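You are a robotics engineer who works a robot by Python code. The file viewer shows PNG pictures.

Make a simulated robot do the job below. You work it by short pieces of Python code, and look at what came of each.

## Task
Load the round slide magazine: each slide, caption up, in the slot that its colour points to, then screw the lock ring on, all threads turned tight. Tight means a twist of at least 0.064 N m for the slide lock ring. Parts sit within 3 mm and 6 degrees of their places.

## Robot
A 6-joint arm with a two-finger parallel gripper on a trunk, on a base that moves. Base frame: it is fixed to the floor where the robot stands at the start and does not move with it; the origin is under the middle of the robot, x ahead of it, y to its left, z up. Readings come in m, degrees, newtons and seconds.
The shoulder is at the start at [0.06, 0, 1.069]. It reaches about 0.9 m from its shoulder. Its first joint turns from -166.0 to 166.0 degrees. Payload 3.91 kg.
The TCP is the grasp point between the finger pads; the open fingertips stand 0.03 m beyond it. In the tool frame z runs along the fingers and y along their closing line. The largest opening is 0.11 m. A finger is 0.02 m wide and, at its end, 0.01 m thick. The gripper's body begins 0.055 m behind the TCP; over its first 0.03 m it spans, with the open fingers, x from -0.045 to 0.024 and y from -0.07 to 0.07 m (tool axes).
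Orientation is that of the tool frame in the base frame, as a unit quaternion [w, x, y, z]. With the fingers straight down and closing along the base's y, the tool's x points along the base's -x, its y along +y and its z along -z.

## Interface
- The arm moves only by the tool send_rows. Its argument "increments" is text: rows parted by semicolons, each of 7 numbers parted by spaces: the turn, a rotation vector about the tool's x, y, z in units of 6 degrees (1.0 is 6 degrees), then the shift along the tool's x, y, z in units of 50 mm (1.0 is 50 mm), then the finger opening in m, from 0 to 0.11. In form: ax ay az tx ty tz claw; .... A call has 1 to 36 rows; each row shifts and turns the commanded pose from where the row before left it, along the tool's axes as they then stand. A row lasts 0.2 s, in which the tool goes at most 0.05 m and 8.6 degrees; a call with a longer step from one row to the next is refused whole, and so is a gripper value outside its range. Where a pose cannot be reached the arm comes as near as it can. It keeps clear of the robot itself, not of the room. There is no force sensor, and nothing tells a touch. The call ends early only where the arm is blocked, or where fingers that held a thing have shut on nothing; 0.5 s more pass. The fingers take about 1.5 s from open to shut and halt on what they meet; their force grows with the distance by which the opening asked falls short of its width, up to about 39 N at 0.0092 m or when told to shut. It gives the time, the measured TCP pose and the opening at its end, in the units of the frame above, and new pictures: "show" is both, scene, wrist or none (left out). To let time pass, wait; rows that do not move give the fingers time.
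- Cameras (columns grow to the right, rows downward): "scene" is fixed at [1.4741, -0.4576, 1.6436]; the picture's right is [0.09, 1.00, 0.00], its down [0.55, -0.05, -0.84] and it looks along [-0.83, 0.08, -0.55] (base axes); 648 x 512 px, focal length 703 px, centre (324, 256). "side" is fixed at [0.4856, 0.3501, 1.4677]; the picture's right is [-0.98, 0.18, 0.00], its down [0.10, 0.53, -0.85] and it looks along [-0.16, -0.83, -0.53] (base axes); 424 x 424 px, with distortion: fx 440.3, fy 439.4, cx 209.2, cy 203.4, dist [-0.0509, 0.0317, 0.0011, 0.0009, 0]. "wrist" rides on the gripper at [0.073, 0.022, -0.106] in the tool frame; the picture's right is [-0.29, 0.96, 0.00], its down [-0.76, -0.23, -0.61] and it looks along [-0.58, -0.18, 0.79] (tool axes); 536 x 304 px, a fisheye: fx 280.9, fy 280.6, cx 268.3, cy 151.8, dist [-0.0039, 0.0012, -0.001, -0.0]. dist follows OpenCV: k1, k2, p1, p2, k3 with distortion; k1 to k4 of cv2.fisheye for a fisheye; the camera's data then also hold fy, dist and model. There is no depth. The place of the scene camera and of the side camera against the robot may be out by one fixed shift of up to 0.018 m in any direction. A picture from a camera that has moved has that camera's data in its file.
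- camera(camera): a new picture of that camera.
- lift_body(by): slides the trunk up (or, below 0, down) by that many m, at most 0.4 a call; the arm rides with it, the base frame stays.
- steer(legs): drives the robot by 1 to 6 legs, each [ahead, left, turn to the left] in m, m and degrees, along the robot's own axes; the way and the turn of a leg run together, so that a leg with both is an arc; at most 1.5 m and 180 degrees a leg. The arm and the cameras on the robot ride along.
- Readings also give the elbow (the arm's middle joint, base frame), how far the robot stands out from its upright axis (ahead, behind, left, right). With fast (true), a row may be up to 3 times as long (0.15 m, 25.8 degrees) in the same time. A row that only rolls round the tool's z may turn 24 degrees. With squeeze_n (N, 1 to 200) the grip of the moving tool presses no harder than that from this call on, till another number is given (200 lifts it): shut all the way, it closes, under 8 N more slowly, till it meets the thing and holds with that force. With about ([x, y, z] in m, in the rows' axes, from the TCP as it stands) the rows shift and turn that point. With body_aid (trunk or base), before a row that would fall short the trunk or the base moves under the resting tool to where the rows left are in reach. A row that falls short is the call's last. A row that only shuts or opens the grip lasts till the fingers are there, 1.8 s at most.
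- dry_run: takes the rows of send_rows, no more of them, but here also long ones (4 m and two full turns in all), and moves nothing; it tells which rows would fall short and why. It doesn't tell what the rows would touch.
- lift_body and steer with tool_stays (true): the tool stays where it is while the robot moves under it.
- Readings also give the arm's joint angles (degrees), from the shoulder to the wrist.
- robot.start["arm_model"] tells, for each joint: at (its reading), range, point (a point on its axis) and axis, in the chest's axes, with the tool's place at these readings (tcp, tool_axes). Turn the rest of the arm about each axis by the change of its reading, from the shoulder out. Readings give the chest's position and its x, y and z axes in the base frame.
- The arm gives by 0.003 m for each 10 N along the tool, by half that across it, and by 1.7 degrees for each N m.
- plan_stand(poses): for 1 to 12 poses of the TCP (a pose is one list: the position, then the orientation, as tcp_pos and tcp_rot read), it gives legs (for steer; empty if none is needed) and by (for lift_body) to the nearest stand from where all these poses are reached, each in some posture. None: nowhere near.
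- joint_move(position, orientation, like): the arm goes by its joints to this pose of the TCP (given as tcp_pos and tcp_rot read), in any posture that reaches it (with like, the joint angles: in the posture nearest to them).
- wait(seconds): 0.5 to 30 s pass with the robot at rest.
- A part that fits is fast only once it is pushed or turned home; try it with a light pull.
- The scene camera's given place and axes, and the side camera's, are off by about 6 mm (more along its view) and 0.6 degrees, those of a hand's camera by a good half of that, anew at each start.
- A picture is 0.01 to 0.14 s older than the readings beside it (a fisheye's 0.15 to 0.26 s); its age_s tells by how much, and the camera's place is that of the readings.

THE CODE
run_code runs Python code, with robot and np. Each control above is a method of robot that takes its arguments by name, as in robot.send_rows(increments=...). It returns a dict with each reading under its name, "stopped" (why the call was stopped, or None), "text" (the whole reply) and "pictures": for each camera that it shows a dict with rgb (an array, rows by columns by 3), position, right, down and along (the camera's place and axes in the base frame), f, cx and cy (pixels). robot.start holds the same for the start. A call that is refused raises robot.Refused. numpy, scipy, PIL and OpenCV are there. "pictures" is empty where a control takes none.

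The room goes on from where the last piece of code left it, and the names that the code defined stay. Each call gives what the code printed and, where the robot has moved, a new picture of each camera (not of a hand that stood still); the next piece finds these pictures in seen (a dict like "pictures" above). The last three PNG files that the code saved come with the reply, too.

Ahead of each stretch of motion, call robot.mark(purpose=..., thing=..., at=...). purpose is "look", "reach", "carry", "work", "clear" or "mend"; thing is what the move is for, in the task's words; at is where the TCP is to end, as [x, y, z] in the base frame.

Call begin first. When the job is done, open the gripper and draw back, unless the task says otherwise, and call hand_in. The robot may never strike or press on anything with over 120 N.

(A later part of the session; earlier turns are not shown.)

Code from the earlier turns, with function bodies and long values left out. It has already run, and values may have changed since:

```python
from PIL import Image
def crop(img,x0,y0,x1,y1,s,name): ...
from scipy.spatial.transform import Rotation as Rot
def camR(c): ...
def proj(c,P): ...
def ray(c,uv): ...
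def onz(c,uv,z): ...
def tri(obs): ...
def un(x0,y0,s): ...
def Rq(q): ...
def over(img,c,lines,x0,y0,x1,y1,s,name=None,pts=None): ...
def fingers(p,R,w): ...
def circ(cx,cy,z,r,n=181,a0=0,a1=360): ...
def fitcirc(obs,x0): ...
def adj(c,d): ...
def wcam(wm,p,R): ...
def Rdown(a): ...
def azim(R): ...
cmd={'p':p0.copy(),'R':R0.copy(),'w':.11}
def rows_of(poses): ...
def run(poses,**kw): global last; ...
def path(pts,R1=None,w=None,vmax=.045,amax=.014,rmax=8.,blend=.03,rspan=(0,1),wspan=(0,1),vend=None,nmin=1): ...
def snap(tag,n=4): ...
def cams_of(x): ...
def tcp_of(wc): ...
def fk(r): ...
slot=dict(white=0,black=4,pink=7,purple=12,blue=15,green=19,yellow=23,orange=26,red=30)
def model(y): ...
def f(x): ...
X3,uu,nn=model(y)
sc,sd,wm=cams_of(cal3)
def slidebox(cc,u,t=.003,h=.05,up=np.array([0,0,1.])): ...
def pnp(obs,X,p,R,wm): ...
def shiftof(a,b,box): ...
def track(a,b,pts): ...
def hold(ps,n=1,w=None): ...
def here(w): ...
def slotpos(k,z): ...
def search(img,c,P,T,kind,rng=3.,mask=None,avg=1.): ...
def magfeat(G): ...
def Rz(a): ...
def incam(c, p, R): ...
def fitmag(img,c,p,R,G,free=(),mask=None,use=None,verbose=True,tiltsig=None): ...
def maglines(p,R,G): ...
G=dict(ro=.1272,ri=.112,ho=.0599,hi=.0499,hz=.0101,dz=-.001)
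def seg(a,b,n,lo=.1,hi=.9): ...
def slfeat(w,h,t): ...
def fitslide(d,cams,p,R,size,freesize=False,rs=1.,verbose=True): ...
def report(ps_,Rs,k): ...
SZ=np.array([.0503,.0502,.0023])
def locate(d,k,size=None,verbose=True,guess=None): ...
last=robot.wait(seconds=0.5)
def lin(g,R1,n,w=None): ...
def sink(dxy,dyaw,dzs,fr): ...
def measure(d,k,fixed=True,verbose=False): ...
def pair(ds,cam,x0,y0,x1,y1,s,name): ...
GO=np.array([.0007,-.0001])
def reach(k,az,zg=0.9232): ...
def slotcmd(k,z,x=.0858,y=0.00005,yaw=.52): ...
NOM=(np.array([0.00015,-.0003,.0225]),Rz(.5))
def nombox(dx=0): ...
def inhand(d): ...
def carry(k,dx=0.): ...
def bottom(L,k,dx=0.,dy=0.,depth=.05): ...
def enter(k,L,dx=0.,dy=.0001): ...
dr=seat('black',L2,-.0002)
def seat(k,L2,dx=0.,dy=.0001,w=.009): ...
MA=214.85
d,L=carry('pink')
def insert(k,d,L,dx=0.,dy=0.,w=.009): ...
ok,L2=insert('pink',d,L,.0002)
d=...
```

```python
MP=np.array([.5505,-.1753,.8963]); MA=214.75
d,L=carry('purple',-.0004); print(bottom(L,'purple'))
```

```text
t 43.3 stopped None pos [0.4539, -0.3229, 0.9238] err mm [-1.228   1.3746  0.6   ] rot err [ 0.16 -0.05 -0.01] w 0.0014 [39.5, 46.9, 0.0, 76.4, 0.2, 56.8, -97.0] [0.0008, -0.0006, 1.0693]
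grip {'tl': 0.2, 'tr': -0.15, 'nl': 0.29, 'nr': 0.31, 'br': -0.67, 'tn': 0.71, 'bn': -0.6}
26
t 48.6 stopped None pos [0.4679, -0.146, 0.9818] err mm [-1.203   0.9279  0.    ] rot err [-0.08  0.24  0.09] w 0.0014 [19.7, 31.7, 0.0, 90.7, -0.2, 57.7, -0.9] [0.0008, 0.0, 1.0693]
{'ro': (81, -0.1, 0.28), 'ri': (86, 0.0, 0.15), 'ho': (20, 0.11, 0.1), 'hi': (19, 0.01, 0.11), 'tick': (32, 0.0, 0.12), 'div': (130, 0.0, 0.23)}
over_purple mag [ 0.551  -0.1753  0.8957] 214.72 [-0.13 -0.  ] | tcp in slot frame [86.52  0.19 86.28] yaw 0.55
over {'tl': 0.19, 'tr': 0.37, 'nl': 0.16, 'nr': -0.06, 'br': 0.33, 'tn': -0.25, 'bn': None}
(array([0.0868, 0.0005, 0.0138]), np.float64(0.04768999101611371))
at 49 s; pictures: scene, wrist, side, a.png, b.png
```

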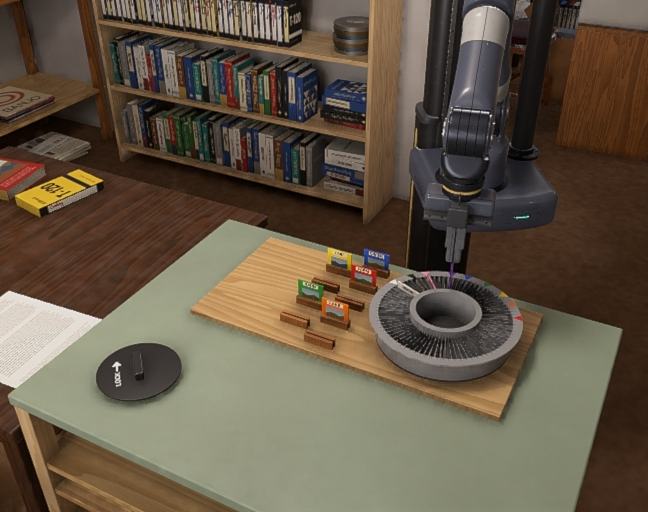

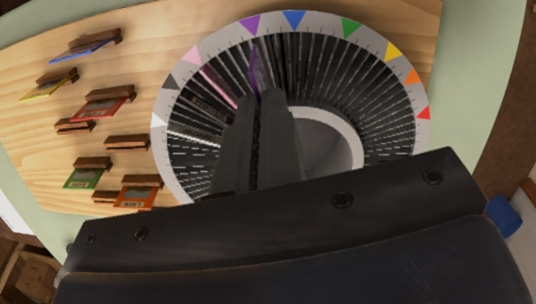

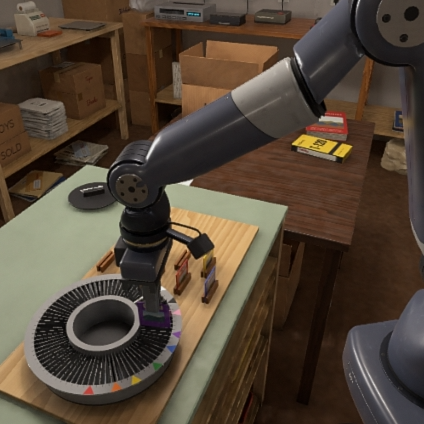

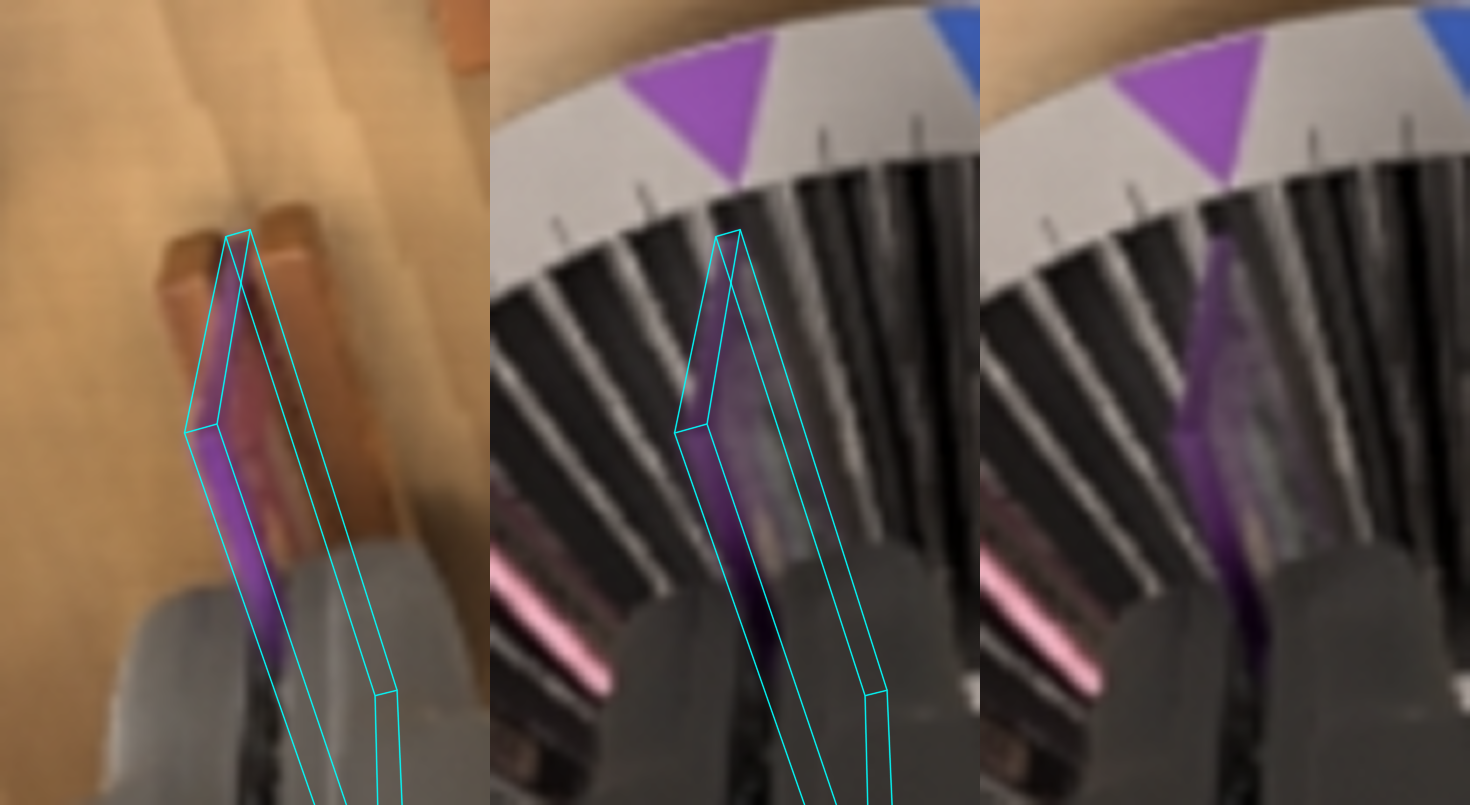

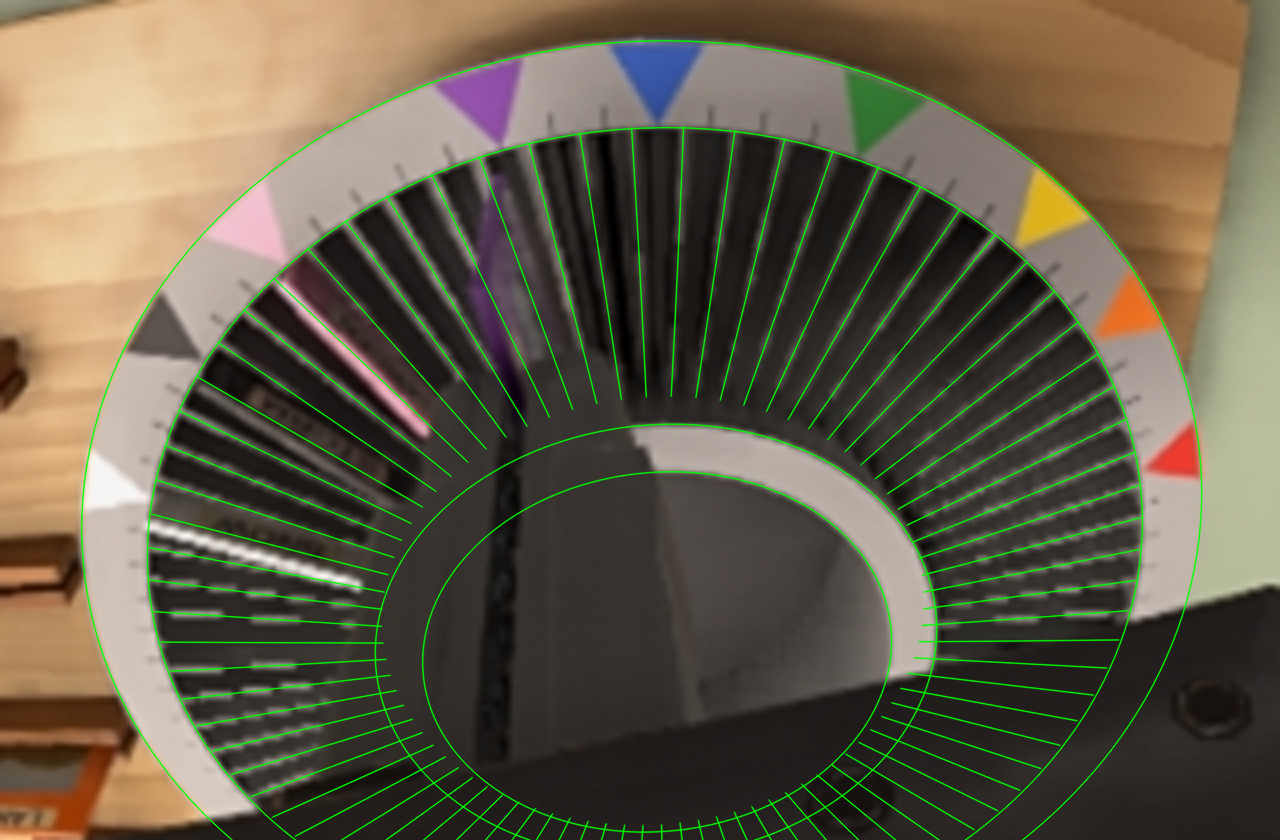

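```python
def arc(g,R1,zc,up,down,w0,w1,rot0,rot1,vmax=.04,amax=.012,rmax=8.3):
    """rise straight by 'up', sweep over at height zc, sink straight by 'down'; turn between arc lengths rot0 and L-rot1"""
    s=cmd['p']; A=np.r_[s[:2],zc]; B=np.r_[g[:2],zc]; h=B-A; lh=np.linalg.norm(h); h/=lh; b=min(.06,lh/2)
    D=[s]
    for a_,c_,e_ in ((s+[0,0,up],A,A+h*b),(B-h*b,B,g+[0,0,down])):
        D+=[(1-t)**2*a_+2*t*(1-t)*c_+t*t*e_ for t in np.linspace(0,1,30)]
    D=np.array(D+[g]); S=np.r_[0,np.cumsum(np.linalg.norm(np.diff(D,axis=0),axis=1))]; Lg=S[-1]
    ss=np.linspace(0,Lg,600); ds=ss[1]
    rv=Rot.from_matrix(cmd['R'].T@R1).as_rotvec(); ang=np.degrees(np.linalg.norm(rv))
    dens=np.clip(np.minimum(ss-rot0,Lg-rot1-ss)/.02,0,1); fr=np.cumsum(dens); fr/=fr[-1]
    v=np.minimum(vmax,rmax/np.maximum(np.gradient(fr,ds)*ang,1e-6)); v[0]=.002; v[-1]=.002
    for i in range(1,600): v[i]=min(v[i],np.sqrt(v[i-1]**2+2*amax*ds))
    for i in range(598,-1,-1): v[i]=min(v[i],np.sqrt(v[i+1]**2+2*amax*.7*ds))
    t=np.r_[0,np.cumsum(2*ds/(v[1:]+v[:-1]))]; n=int(np.ceil(t[-1])); out=[]
    for i in range(1,n+1):
        si=np.interp(t[-1]*i/n,t,ss)
        out.append((np.array([np.interp(si,S,D[:,k]) for k in range(3)]),cmd['R']@Rot.from_rotvec(rv*np.interp(si,ss,fr)).as_matrix(),w0 if si<.05 else w1))
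    return out
def reach(k,az,zg=0.9228,go=None):
    g=np.r_[X3[k][:2]+(GO if go is None else go),zg]
    robot.mark(purpose='reach',thing=k+' slide',at=g.round(4).tolist())
    ps=hold(arc(g,Rdown(az),.975,.02,.022,cmd['w'],.018,.02,.025),2)
    print(len(ps)); run(ps); d=snap('at_'+k,3)
    ps_,Rs,sz=fitslide(d,dict(wrist=wm),*NOM,SZ,False,verbose=False)
    print('slide in tool',ps_*1e3,np.degrees(Rot.from_matrix(Rs).as_rotvec()))
    Image.fromarray(np.hstack([over(d['wrist'],wm,nombox(),215,20,300,165,7),over(d['wrist'],wm,[],215,20,300,165,7)])).save('a.png')
    return d
def carry(k,dx=0.):
    run(here(0.0),squeeze_n=20); dg=snap('grip_'+k,3); print('grip',inhand(dg))
    assert last['width']>.0006
    g,R=slotcmd(k,.0865,x=.0858-dx,y=-.0002)
    robot.mark(purpose='carry',thing=k+' slide',at=slotcmd(k,.032)[0].round(4).tolist())
    ps=hold(arc(g,R,1.012,.052,.010,0.,0.,.035,.010,vmax=.035,amax=.011),3)
    print(len(ps)); run(ps); d=snap('over_'+k)
    L=locate(d,k); print('over',inhand(d),bottom(L,k))
    Image.fromarray(np.hstack([over(dg['wrist'],wm,nombox(),220,10,290,125,7),over(d['wrist'],wm,nombox(),220,10,290,125,7),over(d['wrist'],wm,[],220,10,290,125,7)])).save('a.png')
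    over(d['wrist'],wcam(wm,d['cp'],d['cR']),maglines(L[0],L[1],G),130,0,450,210,4,'b.png')
    return d,L
GO=np.array([.0003,.0002])
ok,L2=insert('purple',d,L,-.0004,.00015)
if ok:
    d=reach('blue',237.4); crop(d['side'],110,270,200,360,10,'b.png')
```

```text
bottom [86.4217  0.3906 13.7798] 0.05
t 49.9 stopped None pos [0.4685, -0.1457, 0.9619] err mm [-1.0827  0.9817  0.8798] rot err [-0.09  0.13  0.14] w 0.0014 [19.7, 34.0, 0.0, 91.7, -0.1, 54.5, -1.0] [0.0008, 0.0, 1.0693]
in_purple mag [ 0.5505 -0.1749  0.8964] 214.69 [-0.33  0.06] | tcp in slot frame [85.3   0.11 65.11] yaw 0.54
bottom [85.4707  0.3249 -7.3873] 0.04 {'tl': 0.25, 'tr': 0.2, 'nl': 0.4, 'nr': 0.25, 'br': 0.85, 'tn': -0.76, 'bn': -0.8}
CHECK
at 50 s; pictures: scene, wrist, side, a.png, b.png, c.png
```

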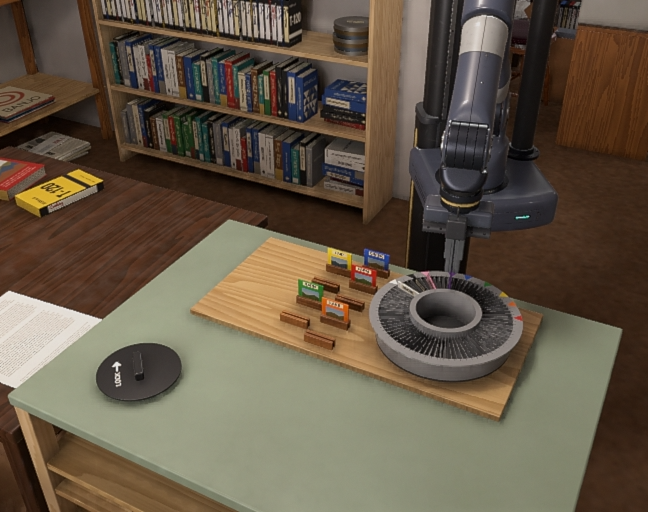

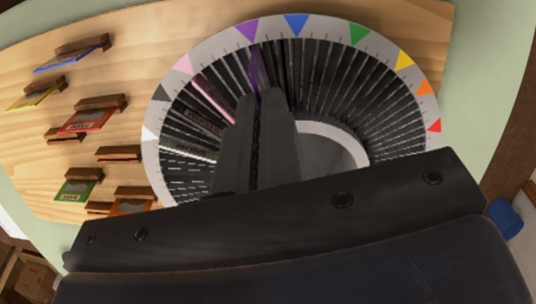

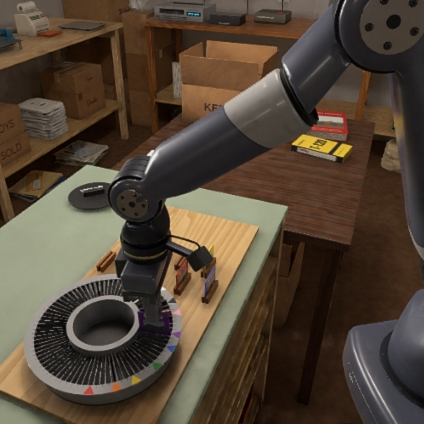

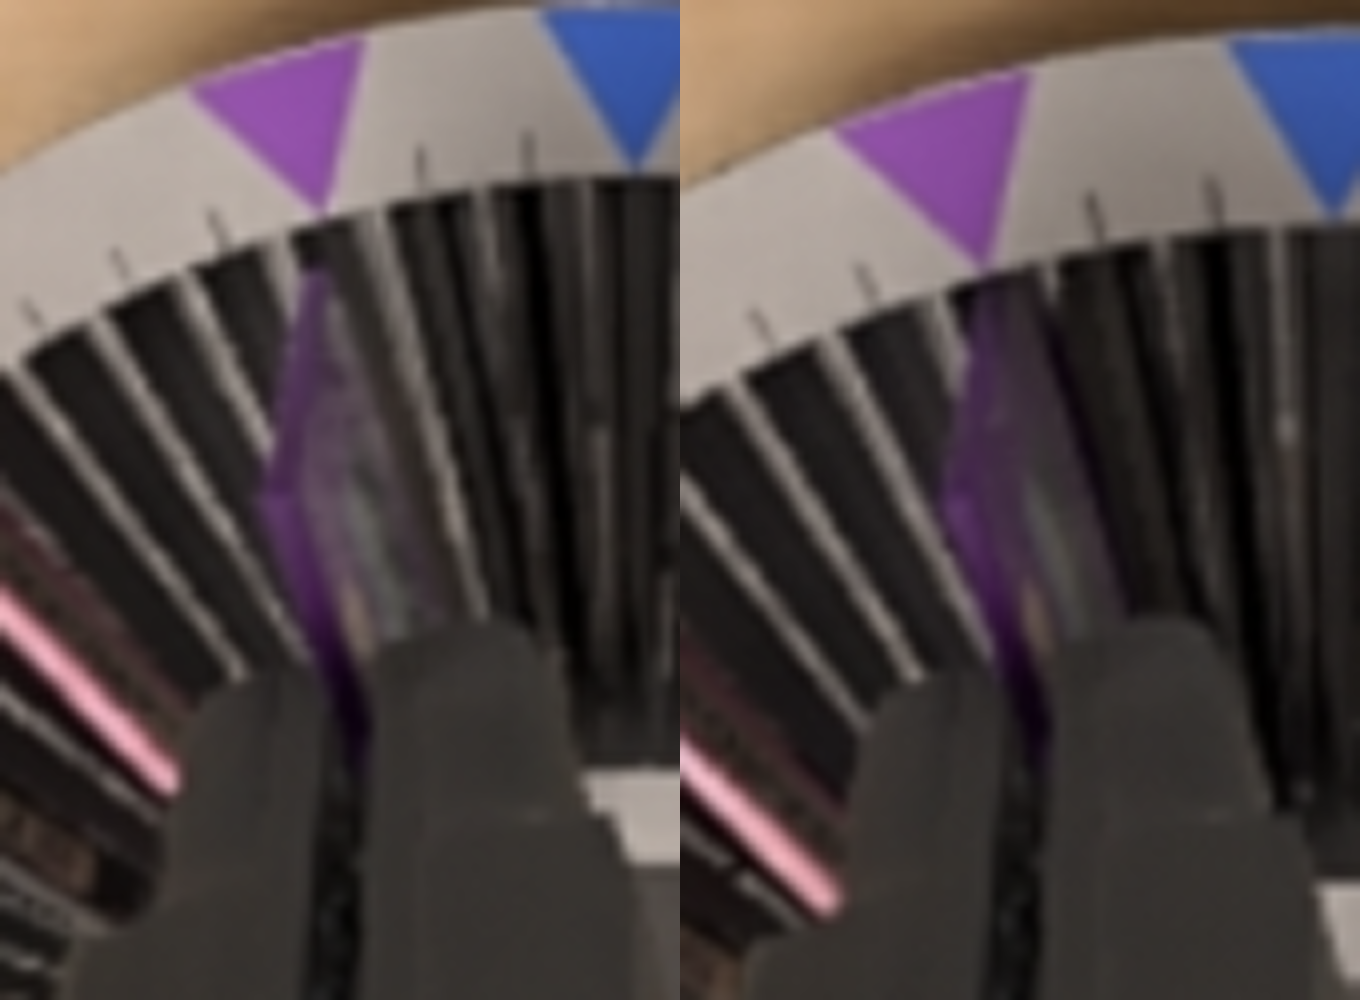

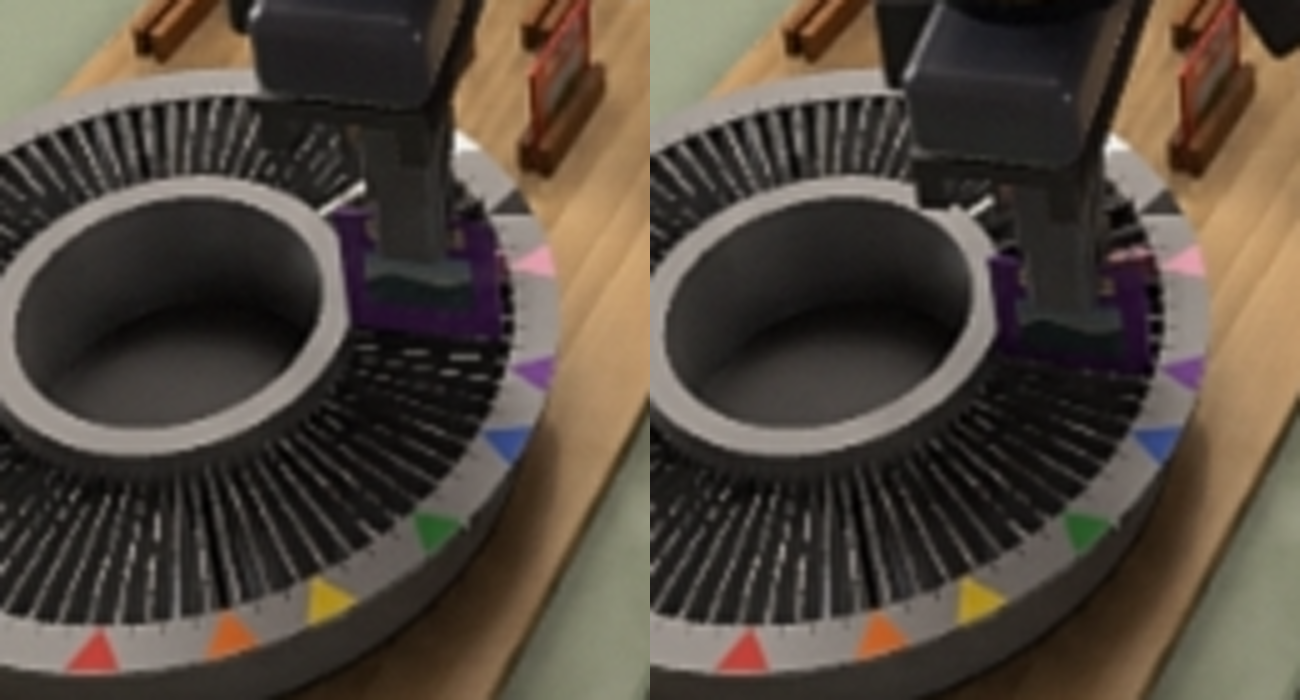

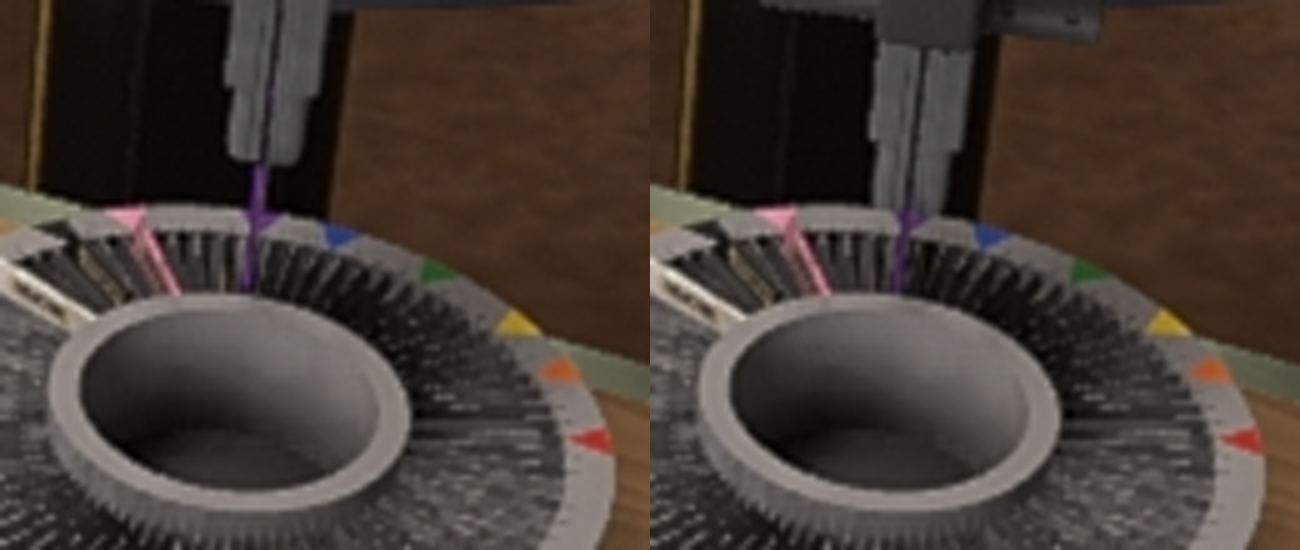

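```python
def insert(k,d,L,dx=0.,dy=0.,w=.009):
    i0=inhand(d)
    d1,L2,b,ih=enter(k,L,dx,dy)
    ok=b[2]<-.005 and ih['tn'] is not None and i0['tn'] is not None and abs(ih['tn']-i0['tn'])<.7 and abs(b[1])<.0012
    if not ok:
        print('CHECK'); pair((d,d1),'wrist',215,10,300,135,8,'a.png'); pair((d,d1),'side',70,260,200,400,5,'b.png'); pair((d,d1),'scene',400,230,530,340,5,'c.png')
        return False,L2
    seat(k,L2,dx,dy,w); return True,L2
seat('purple',L2,-.0004,.00015)
d=reach('blue',237.4); crop(d['side'],110,270,200,360,10,'b.png')
```

```text
t 51.0 stopped None pos [0.4676, -0.1465, 0.9299] err mm [-1.6264 -0.169   1.7926] rot err [-0.23  0.04  0.14] w 0.0014 [19.7, 37.4, 0.0, 93.2, -0.1, 49.4, -1.0] [0.0009, 0.0, 1.0693]
fk err [-0.8237  0.4938  1.9482]
t 51.6 stopped None pos [0.4673, -0.1463, 0.9295] err mm [-1.9264  0.031   1.3926] rot err [-0.23  0.04  0.14] w 0.0092 [19.7, 37.4, 0.0, 93.2, -0.1, 49.4, -1.0] [0.0009, 0.0, 1.0693]
rel_purple mag [ 0.5504 -0.1748  0.8956] 214.69 [-0.06  0.07] | tcp in slot frame [85.97  0.03 32.6 ] yaw 0.53
16
t 54.9 stopped None pos [0.3571, -0.2611, 0.9229] err mm [-0.2303 -0.3105  0.1   ] rot err [0.2  0.11 0.24] w 0.0179 [41.4, 33.9, 0.0, 101.1, 0.1, 45.1, -99.1] [0.0005, -0.0003, 1.0693]
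slide in tool [-0.6648 -0.8205 23.995 ] [0.1831 0.3876 1.5668]
at 55 s; pictures: scene, wrist, side, c.png, a.png, b.png
```

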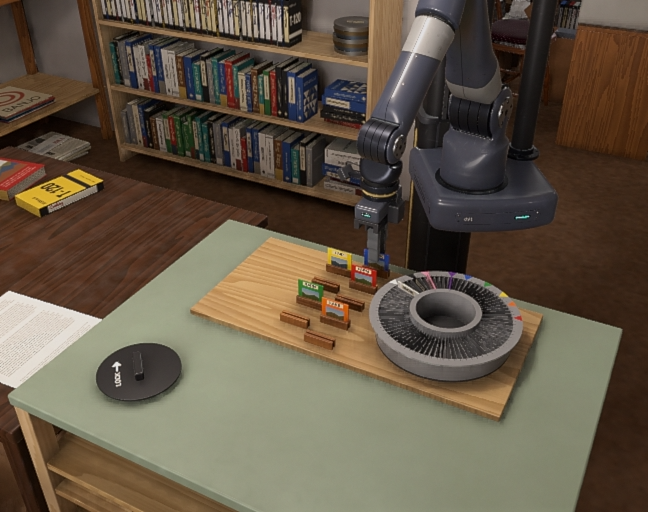

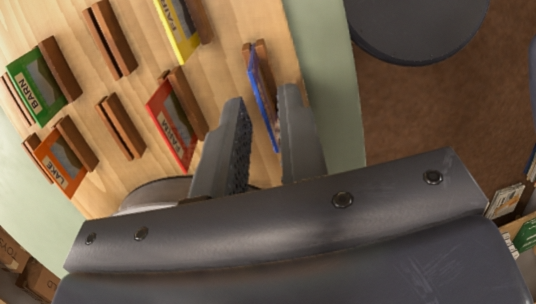

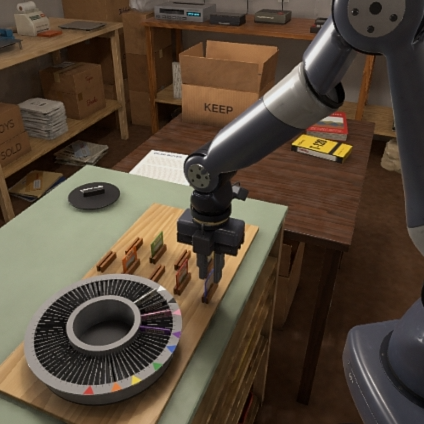

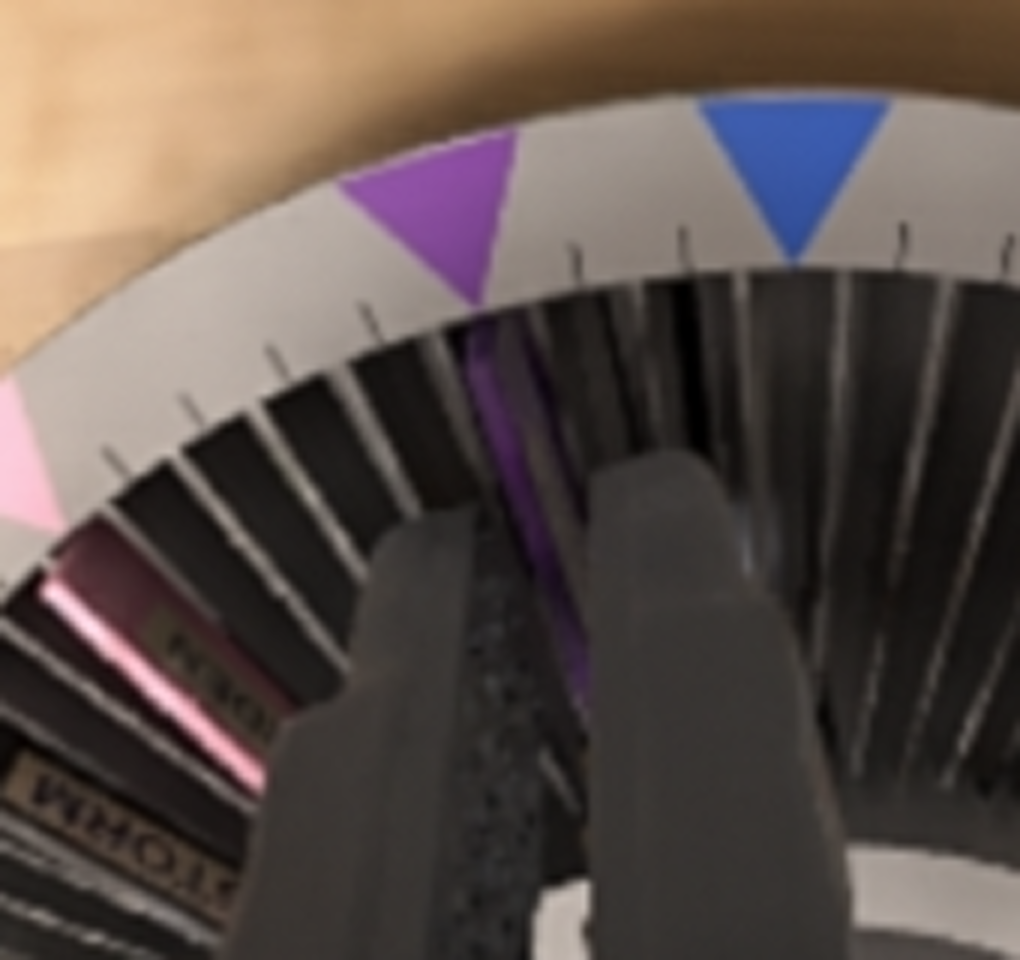

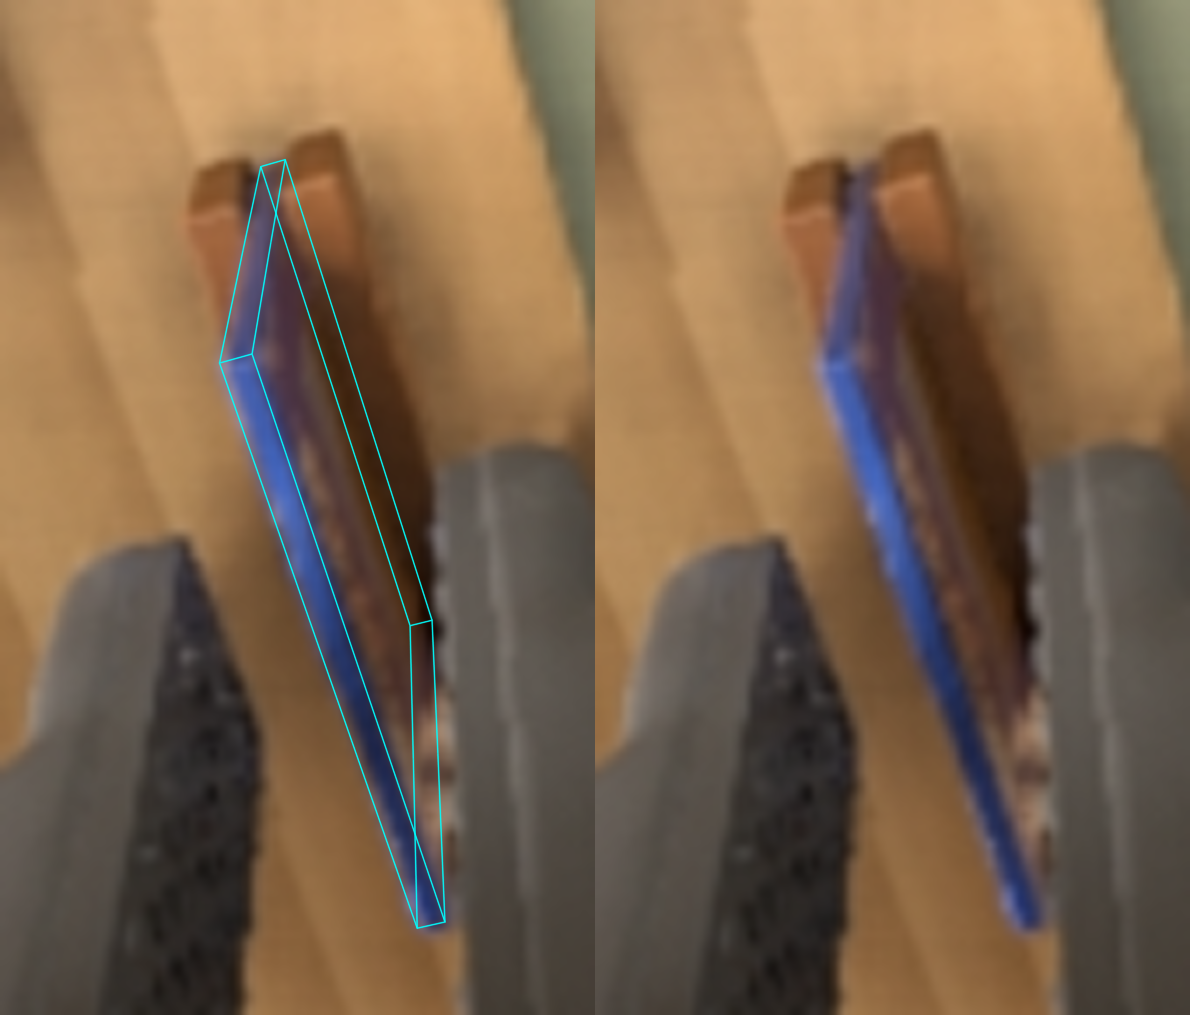

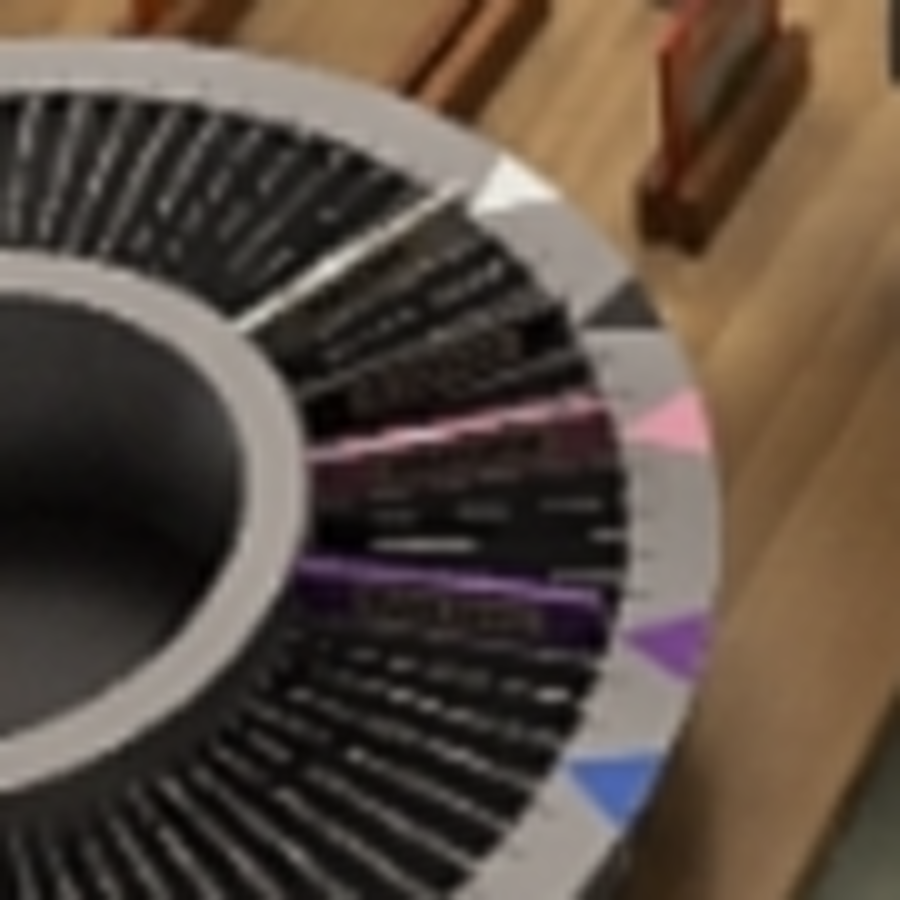

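```python
MP=np.array([.5505,-.1751,.896])
d,L=carry('blue',-.0001)
```

```text
t 56.5 stopped None pos [0.3559, -0.2606, 0.9249] err mm [-1.4303  0.1895  2.1   ] rot err [0.3  0.17 0.09] w 0.0014 [41.5, 34.0, 0.0, 100.9, 0.1, 45.3, -99.1] [0.0006, -0.0003, 1.0693]
grip {'tl': 0.19, 'tr': -0.07, 'nl': 0.24, 'nr': 0.06, 'br': 0.0, 'tn': 0.1, 'bn': -0.33}
19
t 60.4 stopped None pos [0.4775, -0.1282, 0.9832] err mm [-0.8629  0.2621  0.7   ] rot err [-0.41  0.24  0.18] w 0.0014 [16.8, 32.2, 0.0, 89.9, -0.3, 58.0, 15.4] [0.0008, 0.0001, 1.0693]
{'ro': (84, -0.01, 0.31), 'ri': (89, -0.0, 0.15), 'ho': (19, 0.1, 0.1), 'hi': (19, 0.0, 0.09), 'tick': (32, -0.01, 0.2), 'div': (135, -0.0, 0.28)}
over_blue mag [ 0.5492 -0.1753  0.8958] 214.64 [-0.12 -0.14] | tcp in slot frame [84.92 -1.19 86.75] yaw 0.63
over {'tl': -0.15, 'tr': 0.2, 'nl': 0.06, 'nr': 0.49, 'br': 0.13, 'tn': None, 'bn': -0.2} (array([ 0.0851, -0.0007,  0.0143]), np.float64(0.12670420249182257))
at 60 s; pictures: scene, wrist, side, a.png, b.png
```

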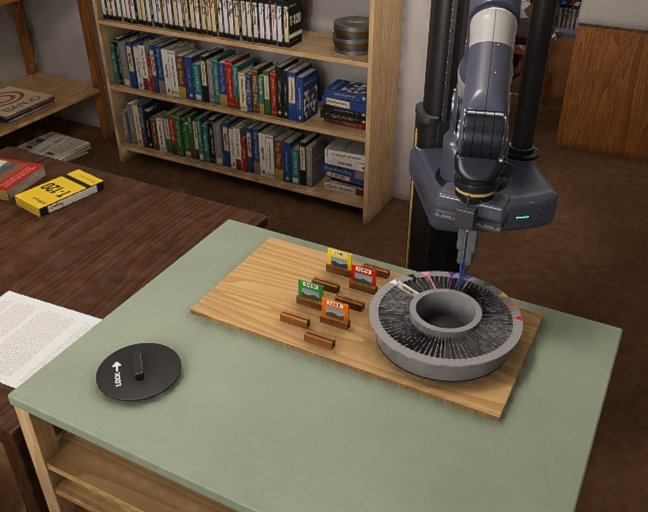

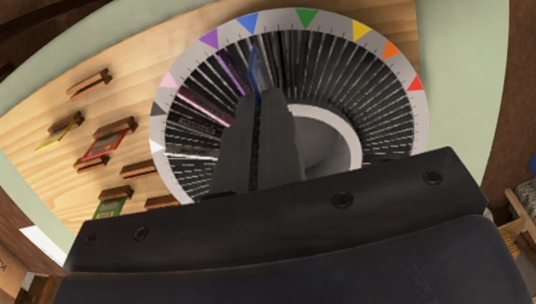

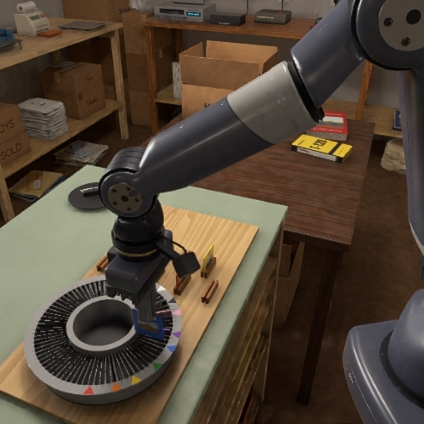

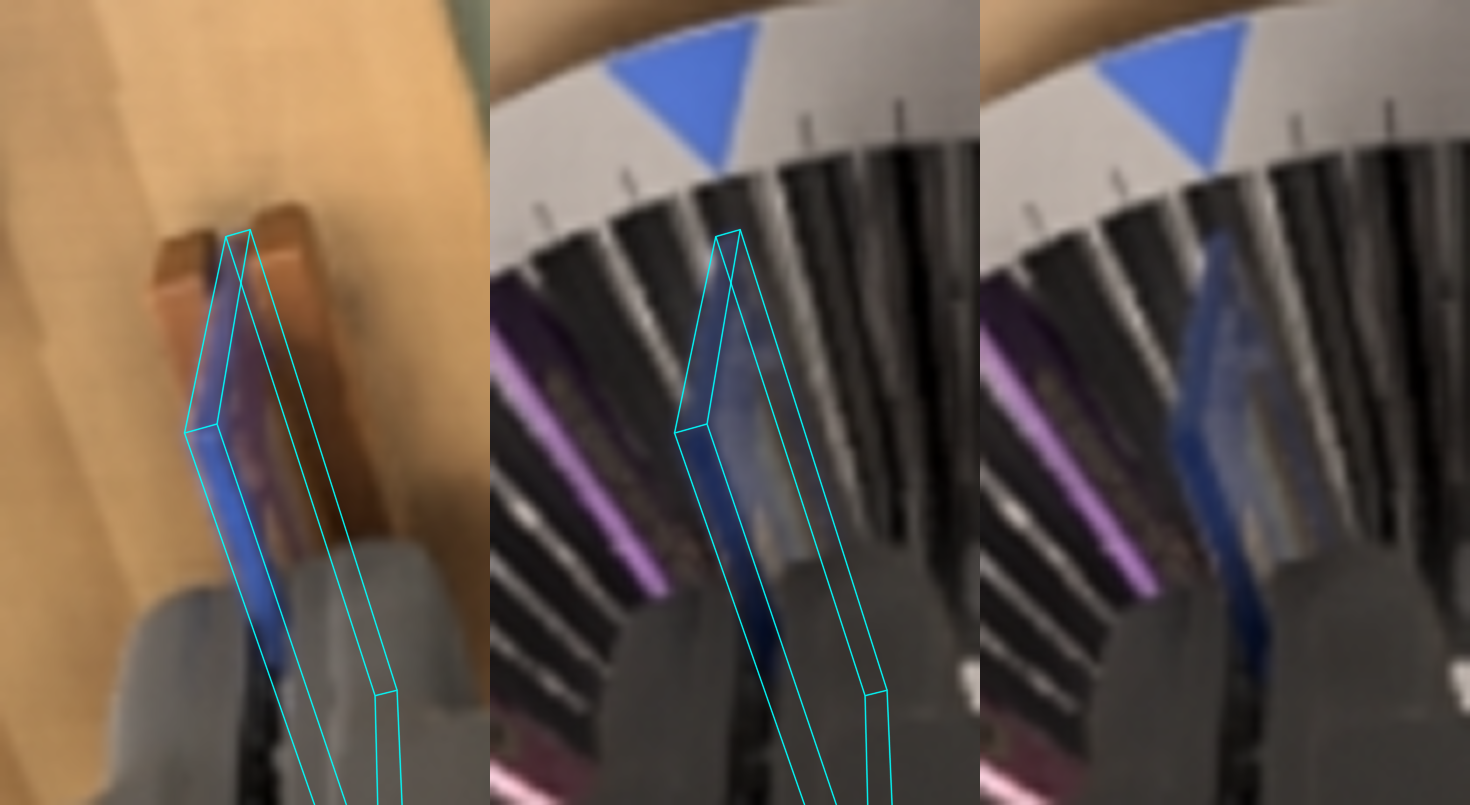

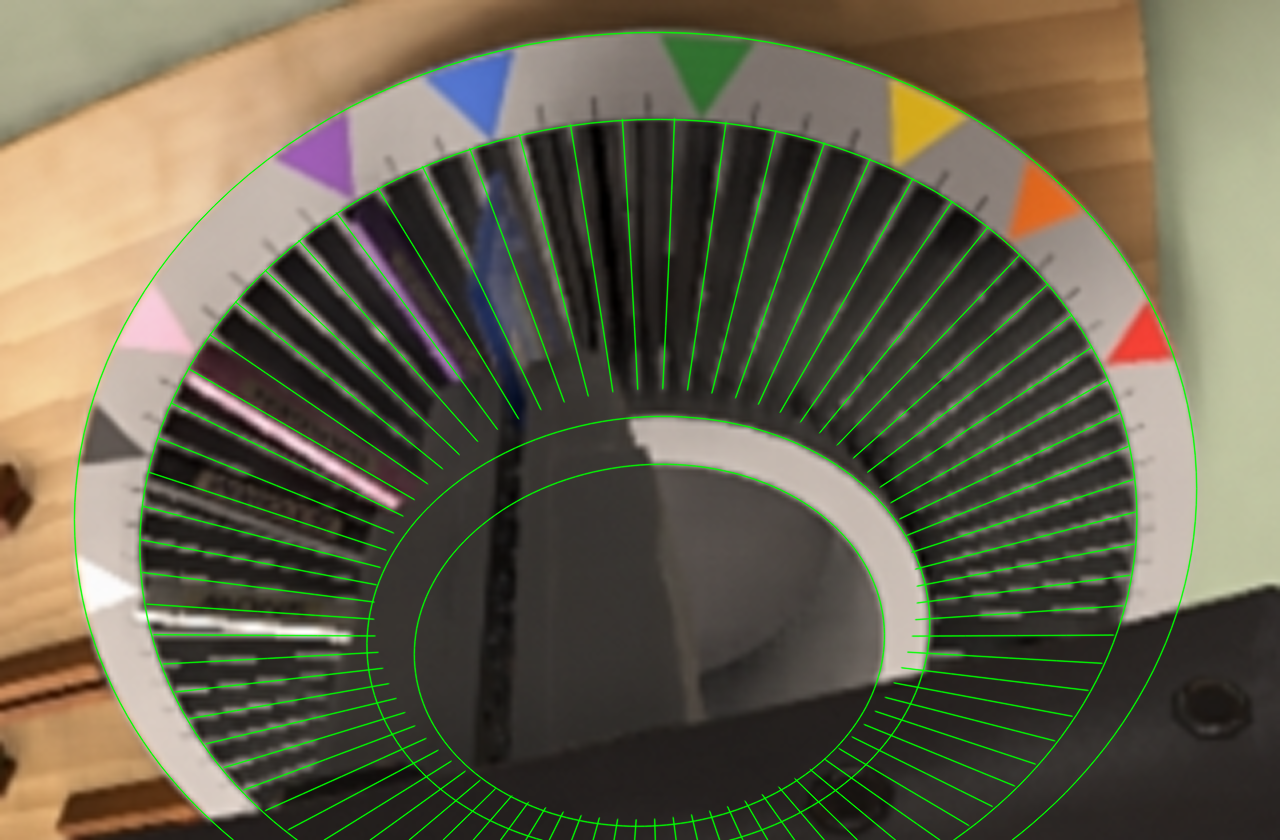

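```python
def enter(k,L,dx=0.,dy=.0001,gain=.6):
    b,yaw=bottom(L,k,dx,dy); print('bottom',b*1e3,round(yaw,2))
    corr=Rz(MA-4.5*slot[k])@np.array([.08605-b[0],-b[1],0])*gain; D=b[2]+.007
    run(hold(sink(corr,-yaw*gain,[.003,(D-.003)*.35,(D-.003)*.4,(D-.003)*.25],[1]),2)); d=snap('in_'+k,3)
    L2=locate(d,k,verbose=False); b,yaw=bottom(L2,k,dx,dy); ih=inhand(d); print('bottom',b*1e3,round(yaw,2),ih)
    return d,L2,b,ih
d1,L2,b,ih=enter('blue',L,-.0001,.0001)
pair((d,d1),'wrist',215,10,300,135,8,'a.png')
```

```text
bottom [84.9972 -0.7519 14.2541] 0.13
t 61.9 stopped None pos [0.4776, -0.1273, 0.9611] err mm [ 0.0124  1.1998 -0.1459] rot err [-0.41  0.24  0.26] w 0.0014 [16.9, 34.3, 0.0, 91.2, -0.3, 54.6, 15.3] [0.0009, 0.0, 1.0693]
in_blue mag [ 0.5498 -0.1751  0.8959] 214.54 [-0.16 -0.12] | tcp in slot frame [85.89 -0.01 65.5 ] yaw 0.65
bottom [86.0328  0.4319 -7.0019] 0.15 {'tl': -0.03, 'tr': 0.24, 'nl': 0.06, 'nr': 0.56, 'br': 0.72, 'tn': 1.61, 'bn': -1.2}
at 62 s; pictures: scene, wrist, side, a.png
```

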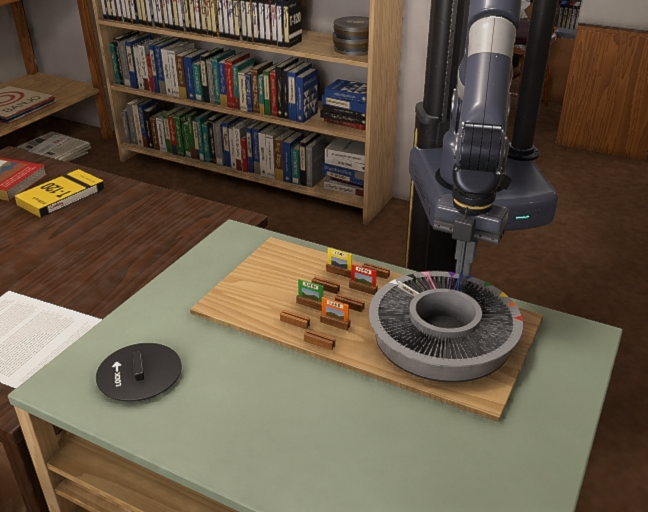

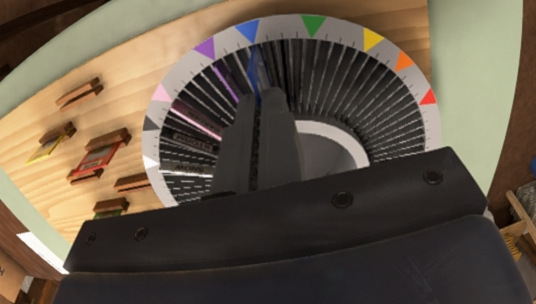

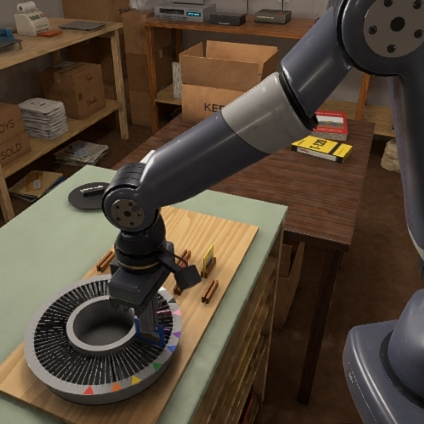

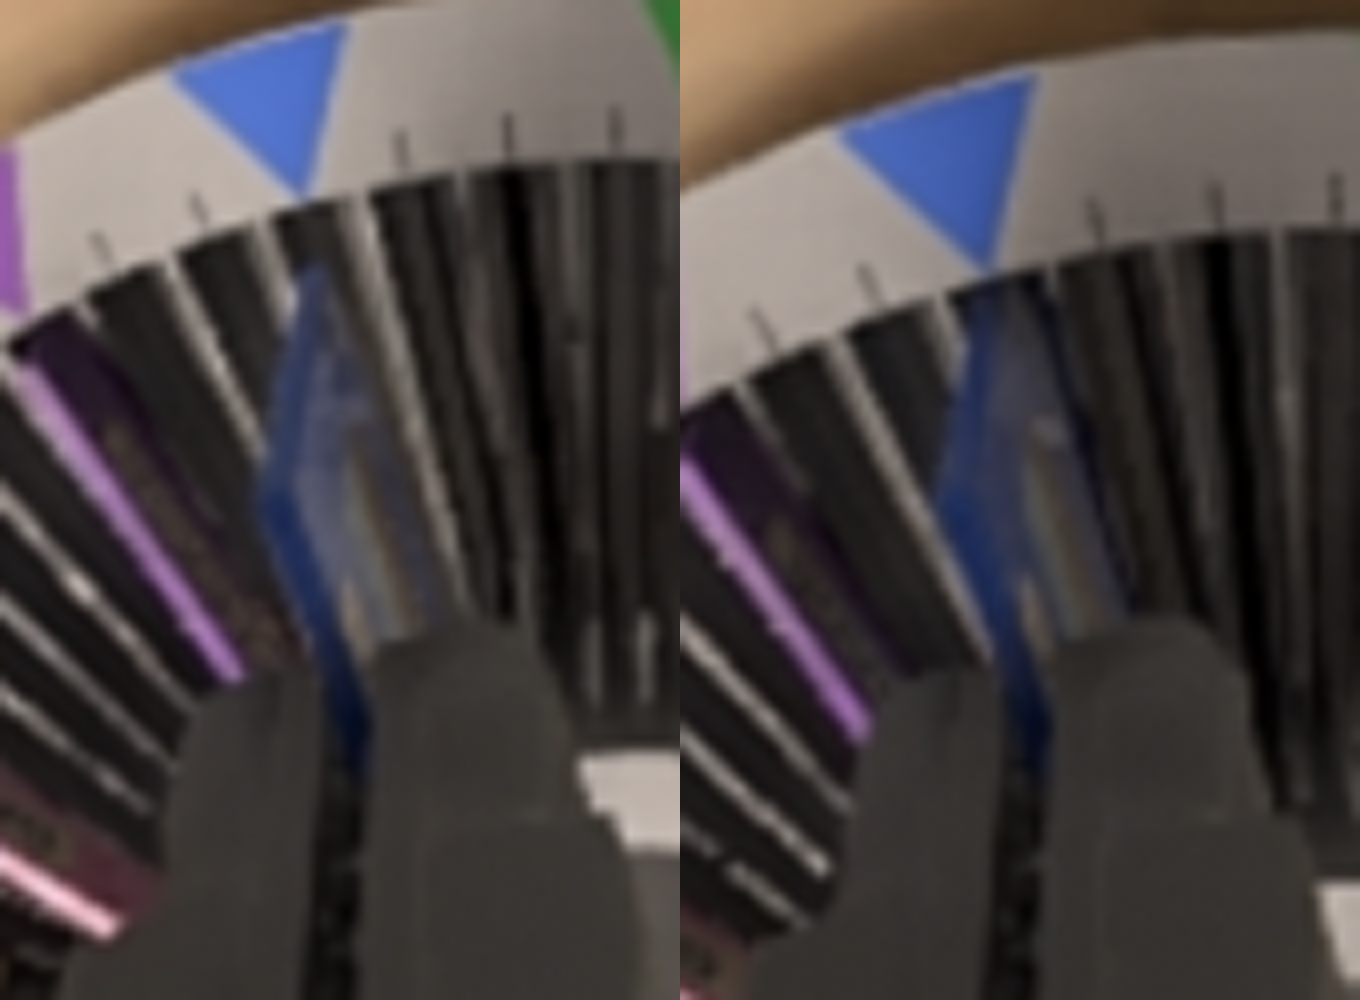

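```python
seat('blue',L2,-.0001,.0001)
GO=np.array([.0007,-.0001])
d=reach('green',57.4); crop(d['side'],110,280,200,370,10,'b.png')
```

```text
t 63.2 stopped None pos [0.4779, -0.1268, 0.9283] err mm [0.1692 1.4867 0.351 ] rot err [-0.27  0.32  0.15] w 0.0014 [16.8, 37.8, 0.0, 92.6, -0.4, 49.8, 15.5] [0.0008, 0.0, 1.0693]
fk err [-0.6193  1.8002  1.5344]
t 64.0 stopped None pos [0.4777, -0.1268, 0.9288] err mm [-0.0308  1.4867  0.851 ] rot err [0.28 0.16 0.26] w 0.0088 [17.1, 37.8, 0.0, 92.5, 0.2, 50.0, 14.8] [0.0009, 0.0, 1.0693]
rel_blue mag [ 0.5498 -0.1757  0.8958] 214.6 [-0.22  0.36] | tcp in slot frame [86.02 -0.54 32.68] yaw 0.6
18
t 67.7 stopped None pos [0.4445, -0.3923, 0.9241] err mm [-0.8262  0.8018  1.3   ] rot err [-0.06  0.1   0.09] w 0.0182 [45.5, 51.9, 0.0, 66.7, -0.1, 61.4, 77.1] [0.001, -0.0006, 1.0697]
slide in tool [ 1.7635 -0.1377 22.7542] [-1.4097 -1.1487  0.769 ]
at 68 s; pictures: scene, wrist, side, c.png, a.png, b.png
```

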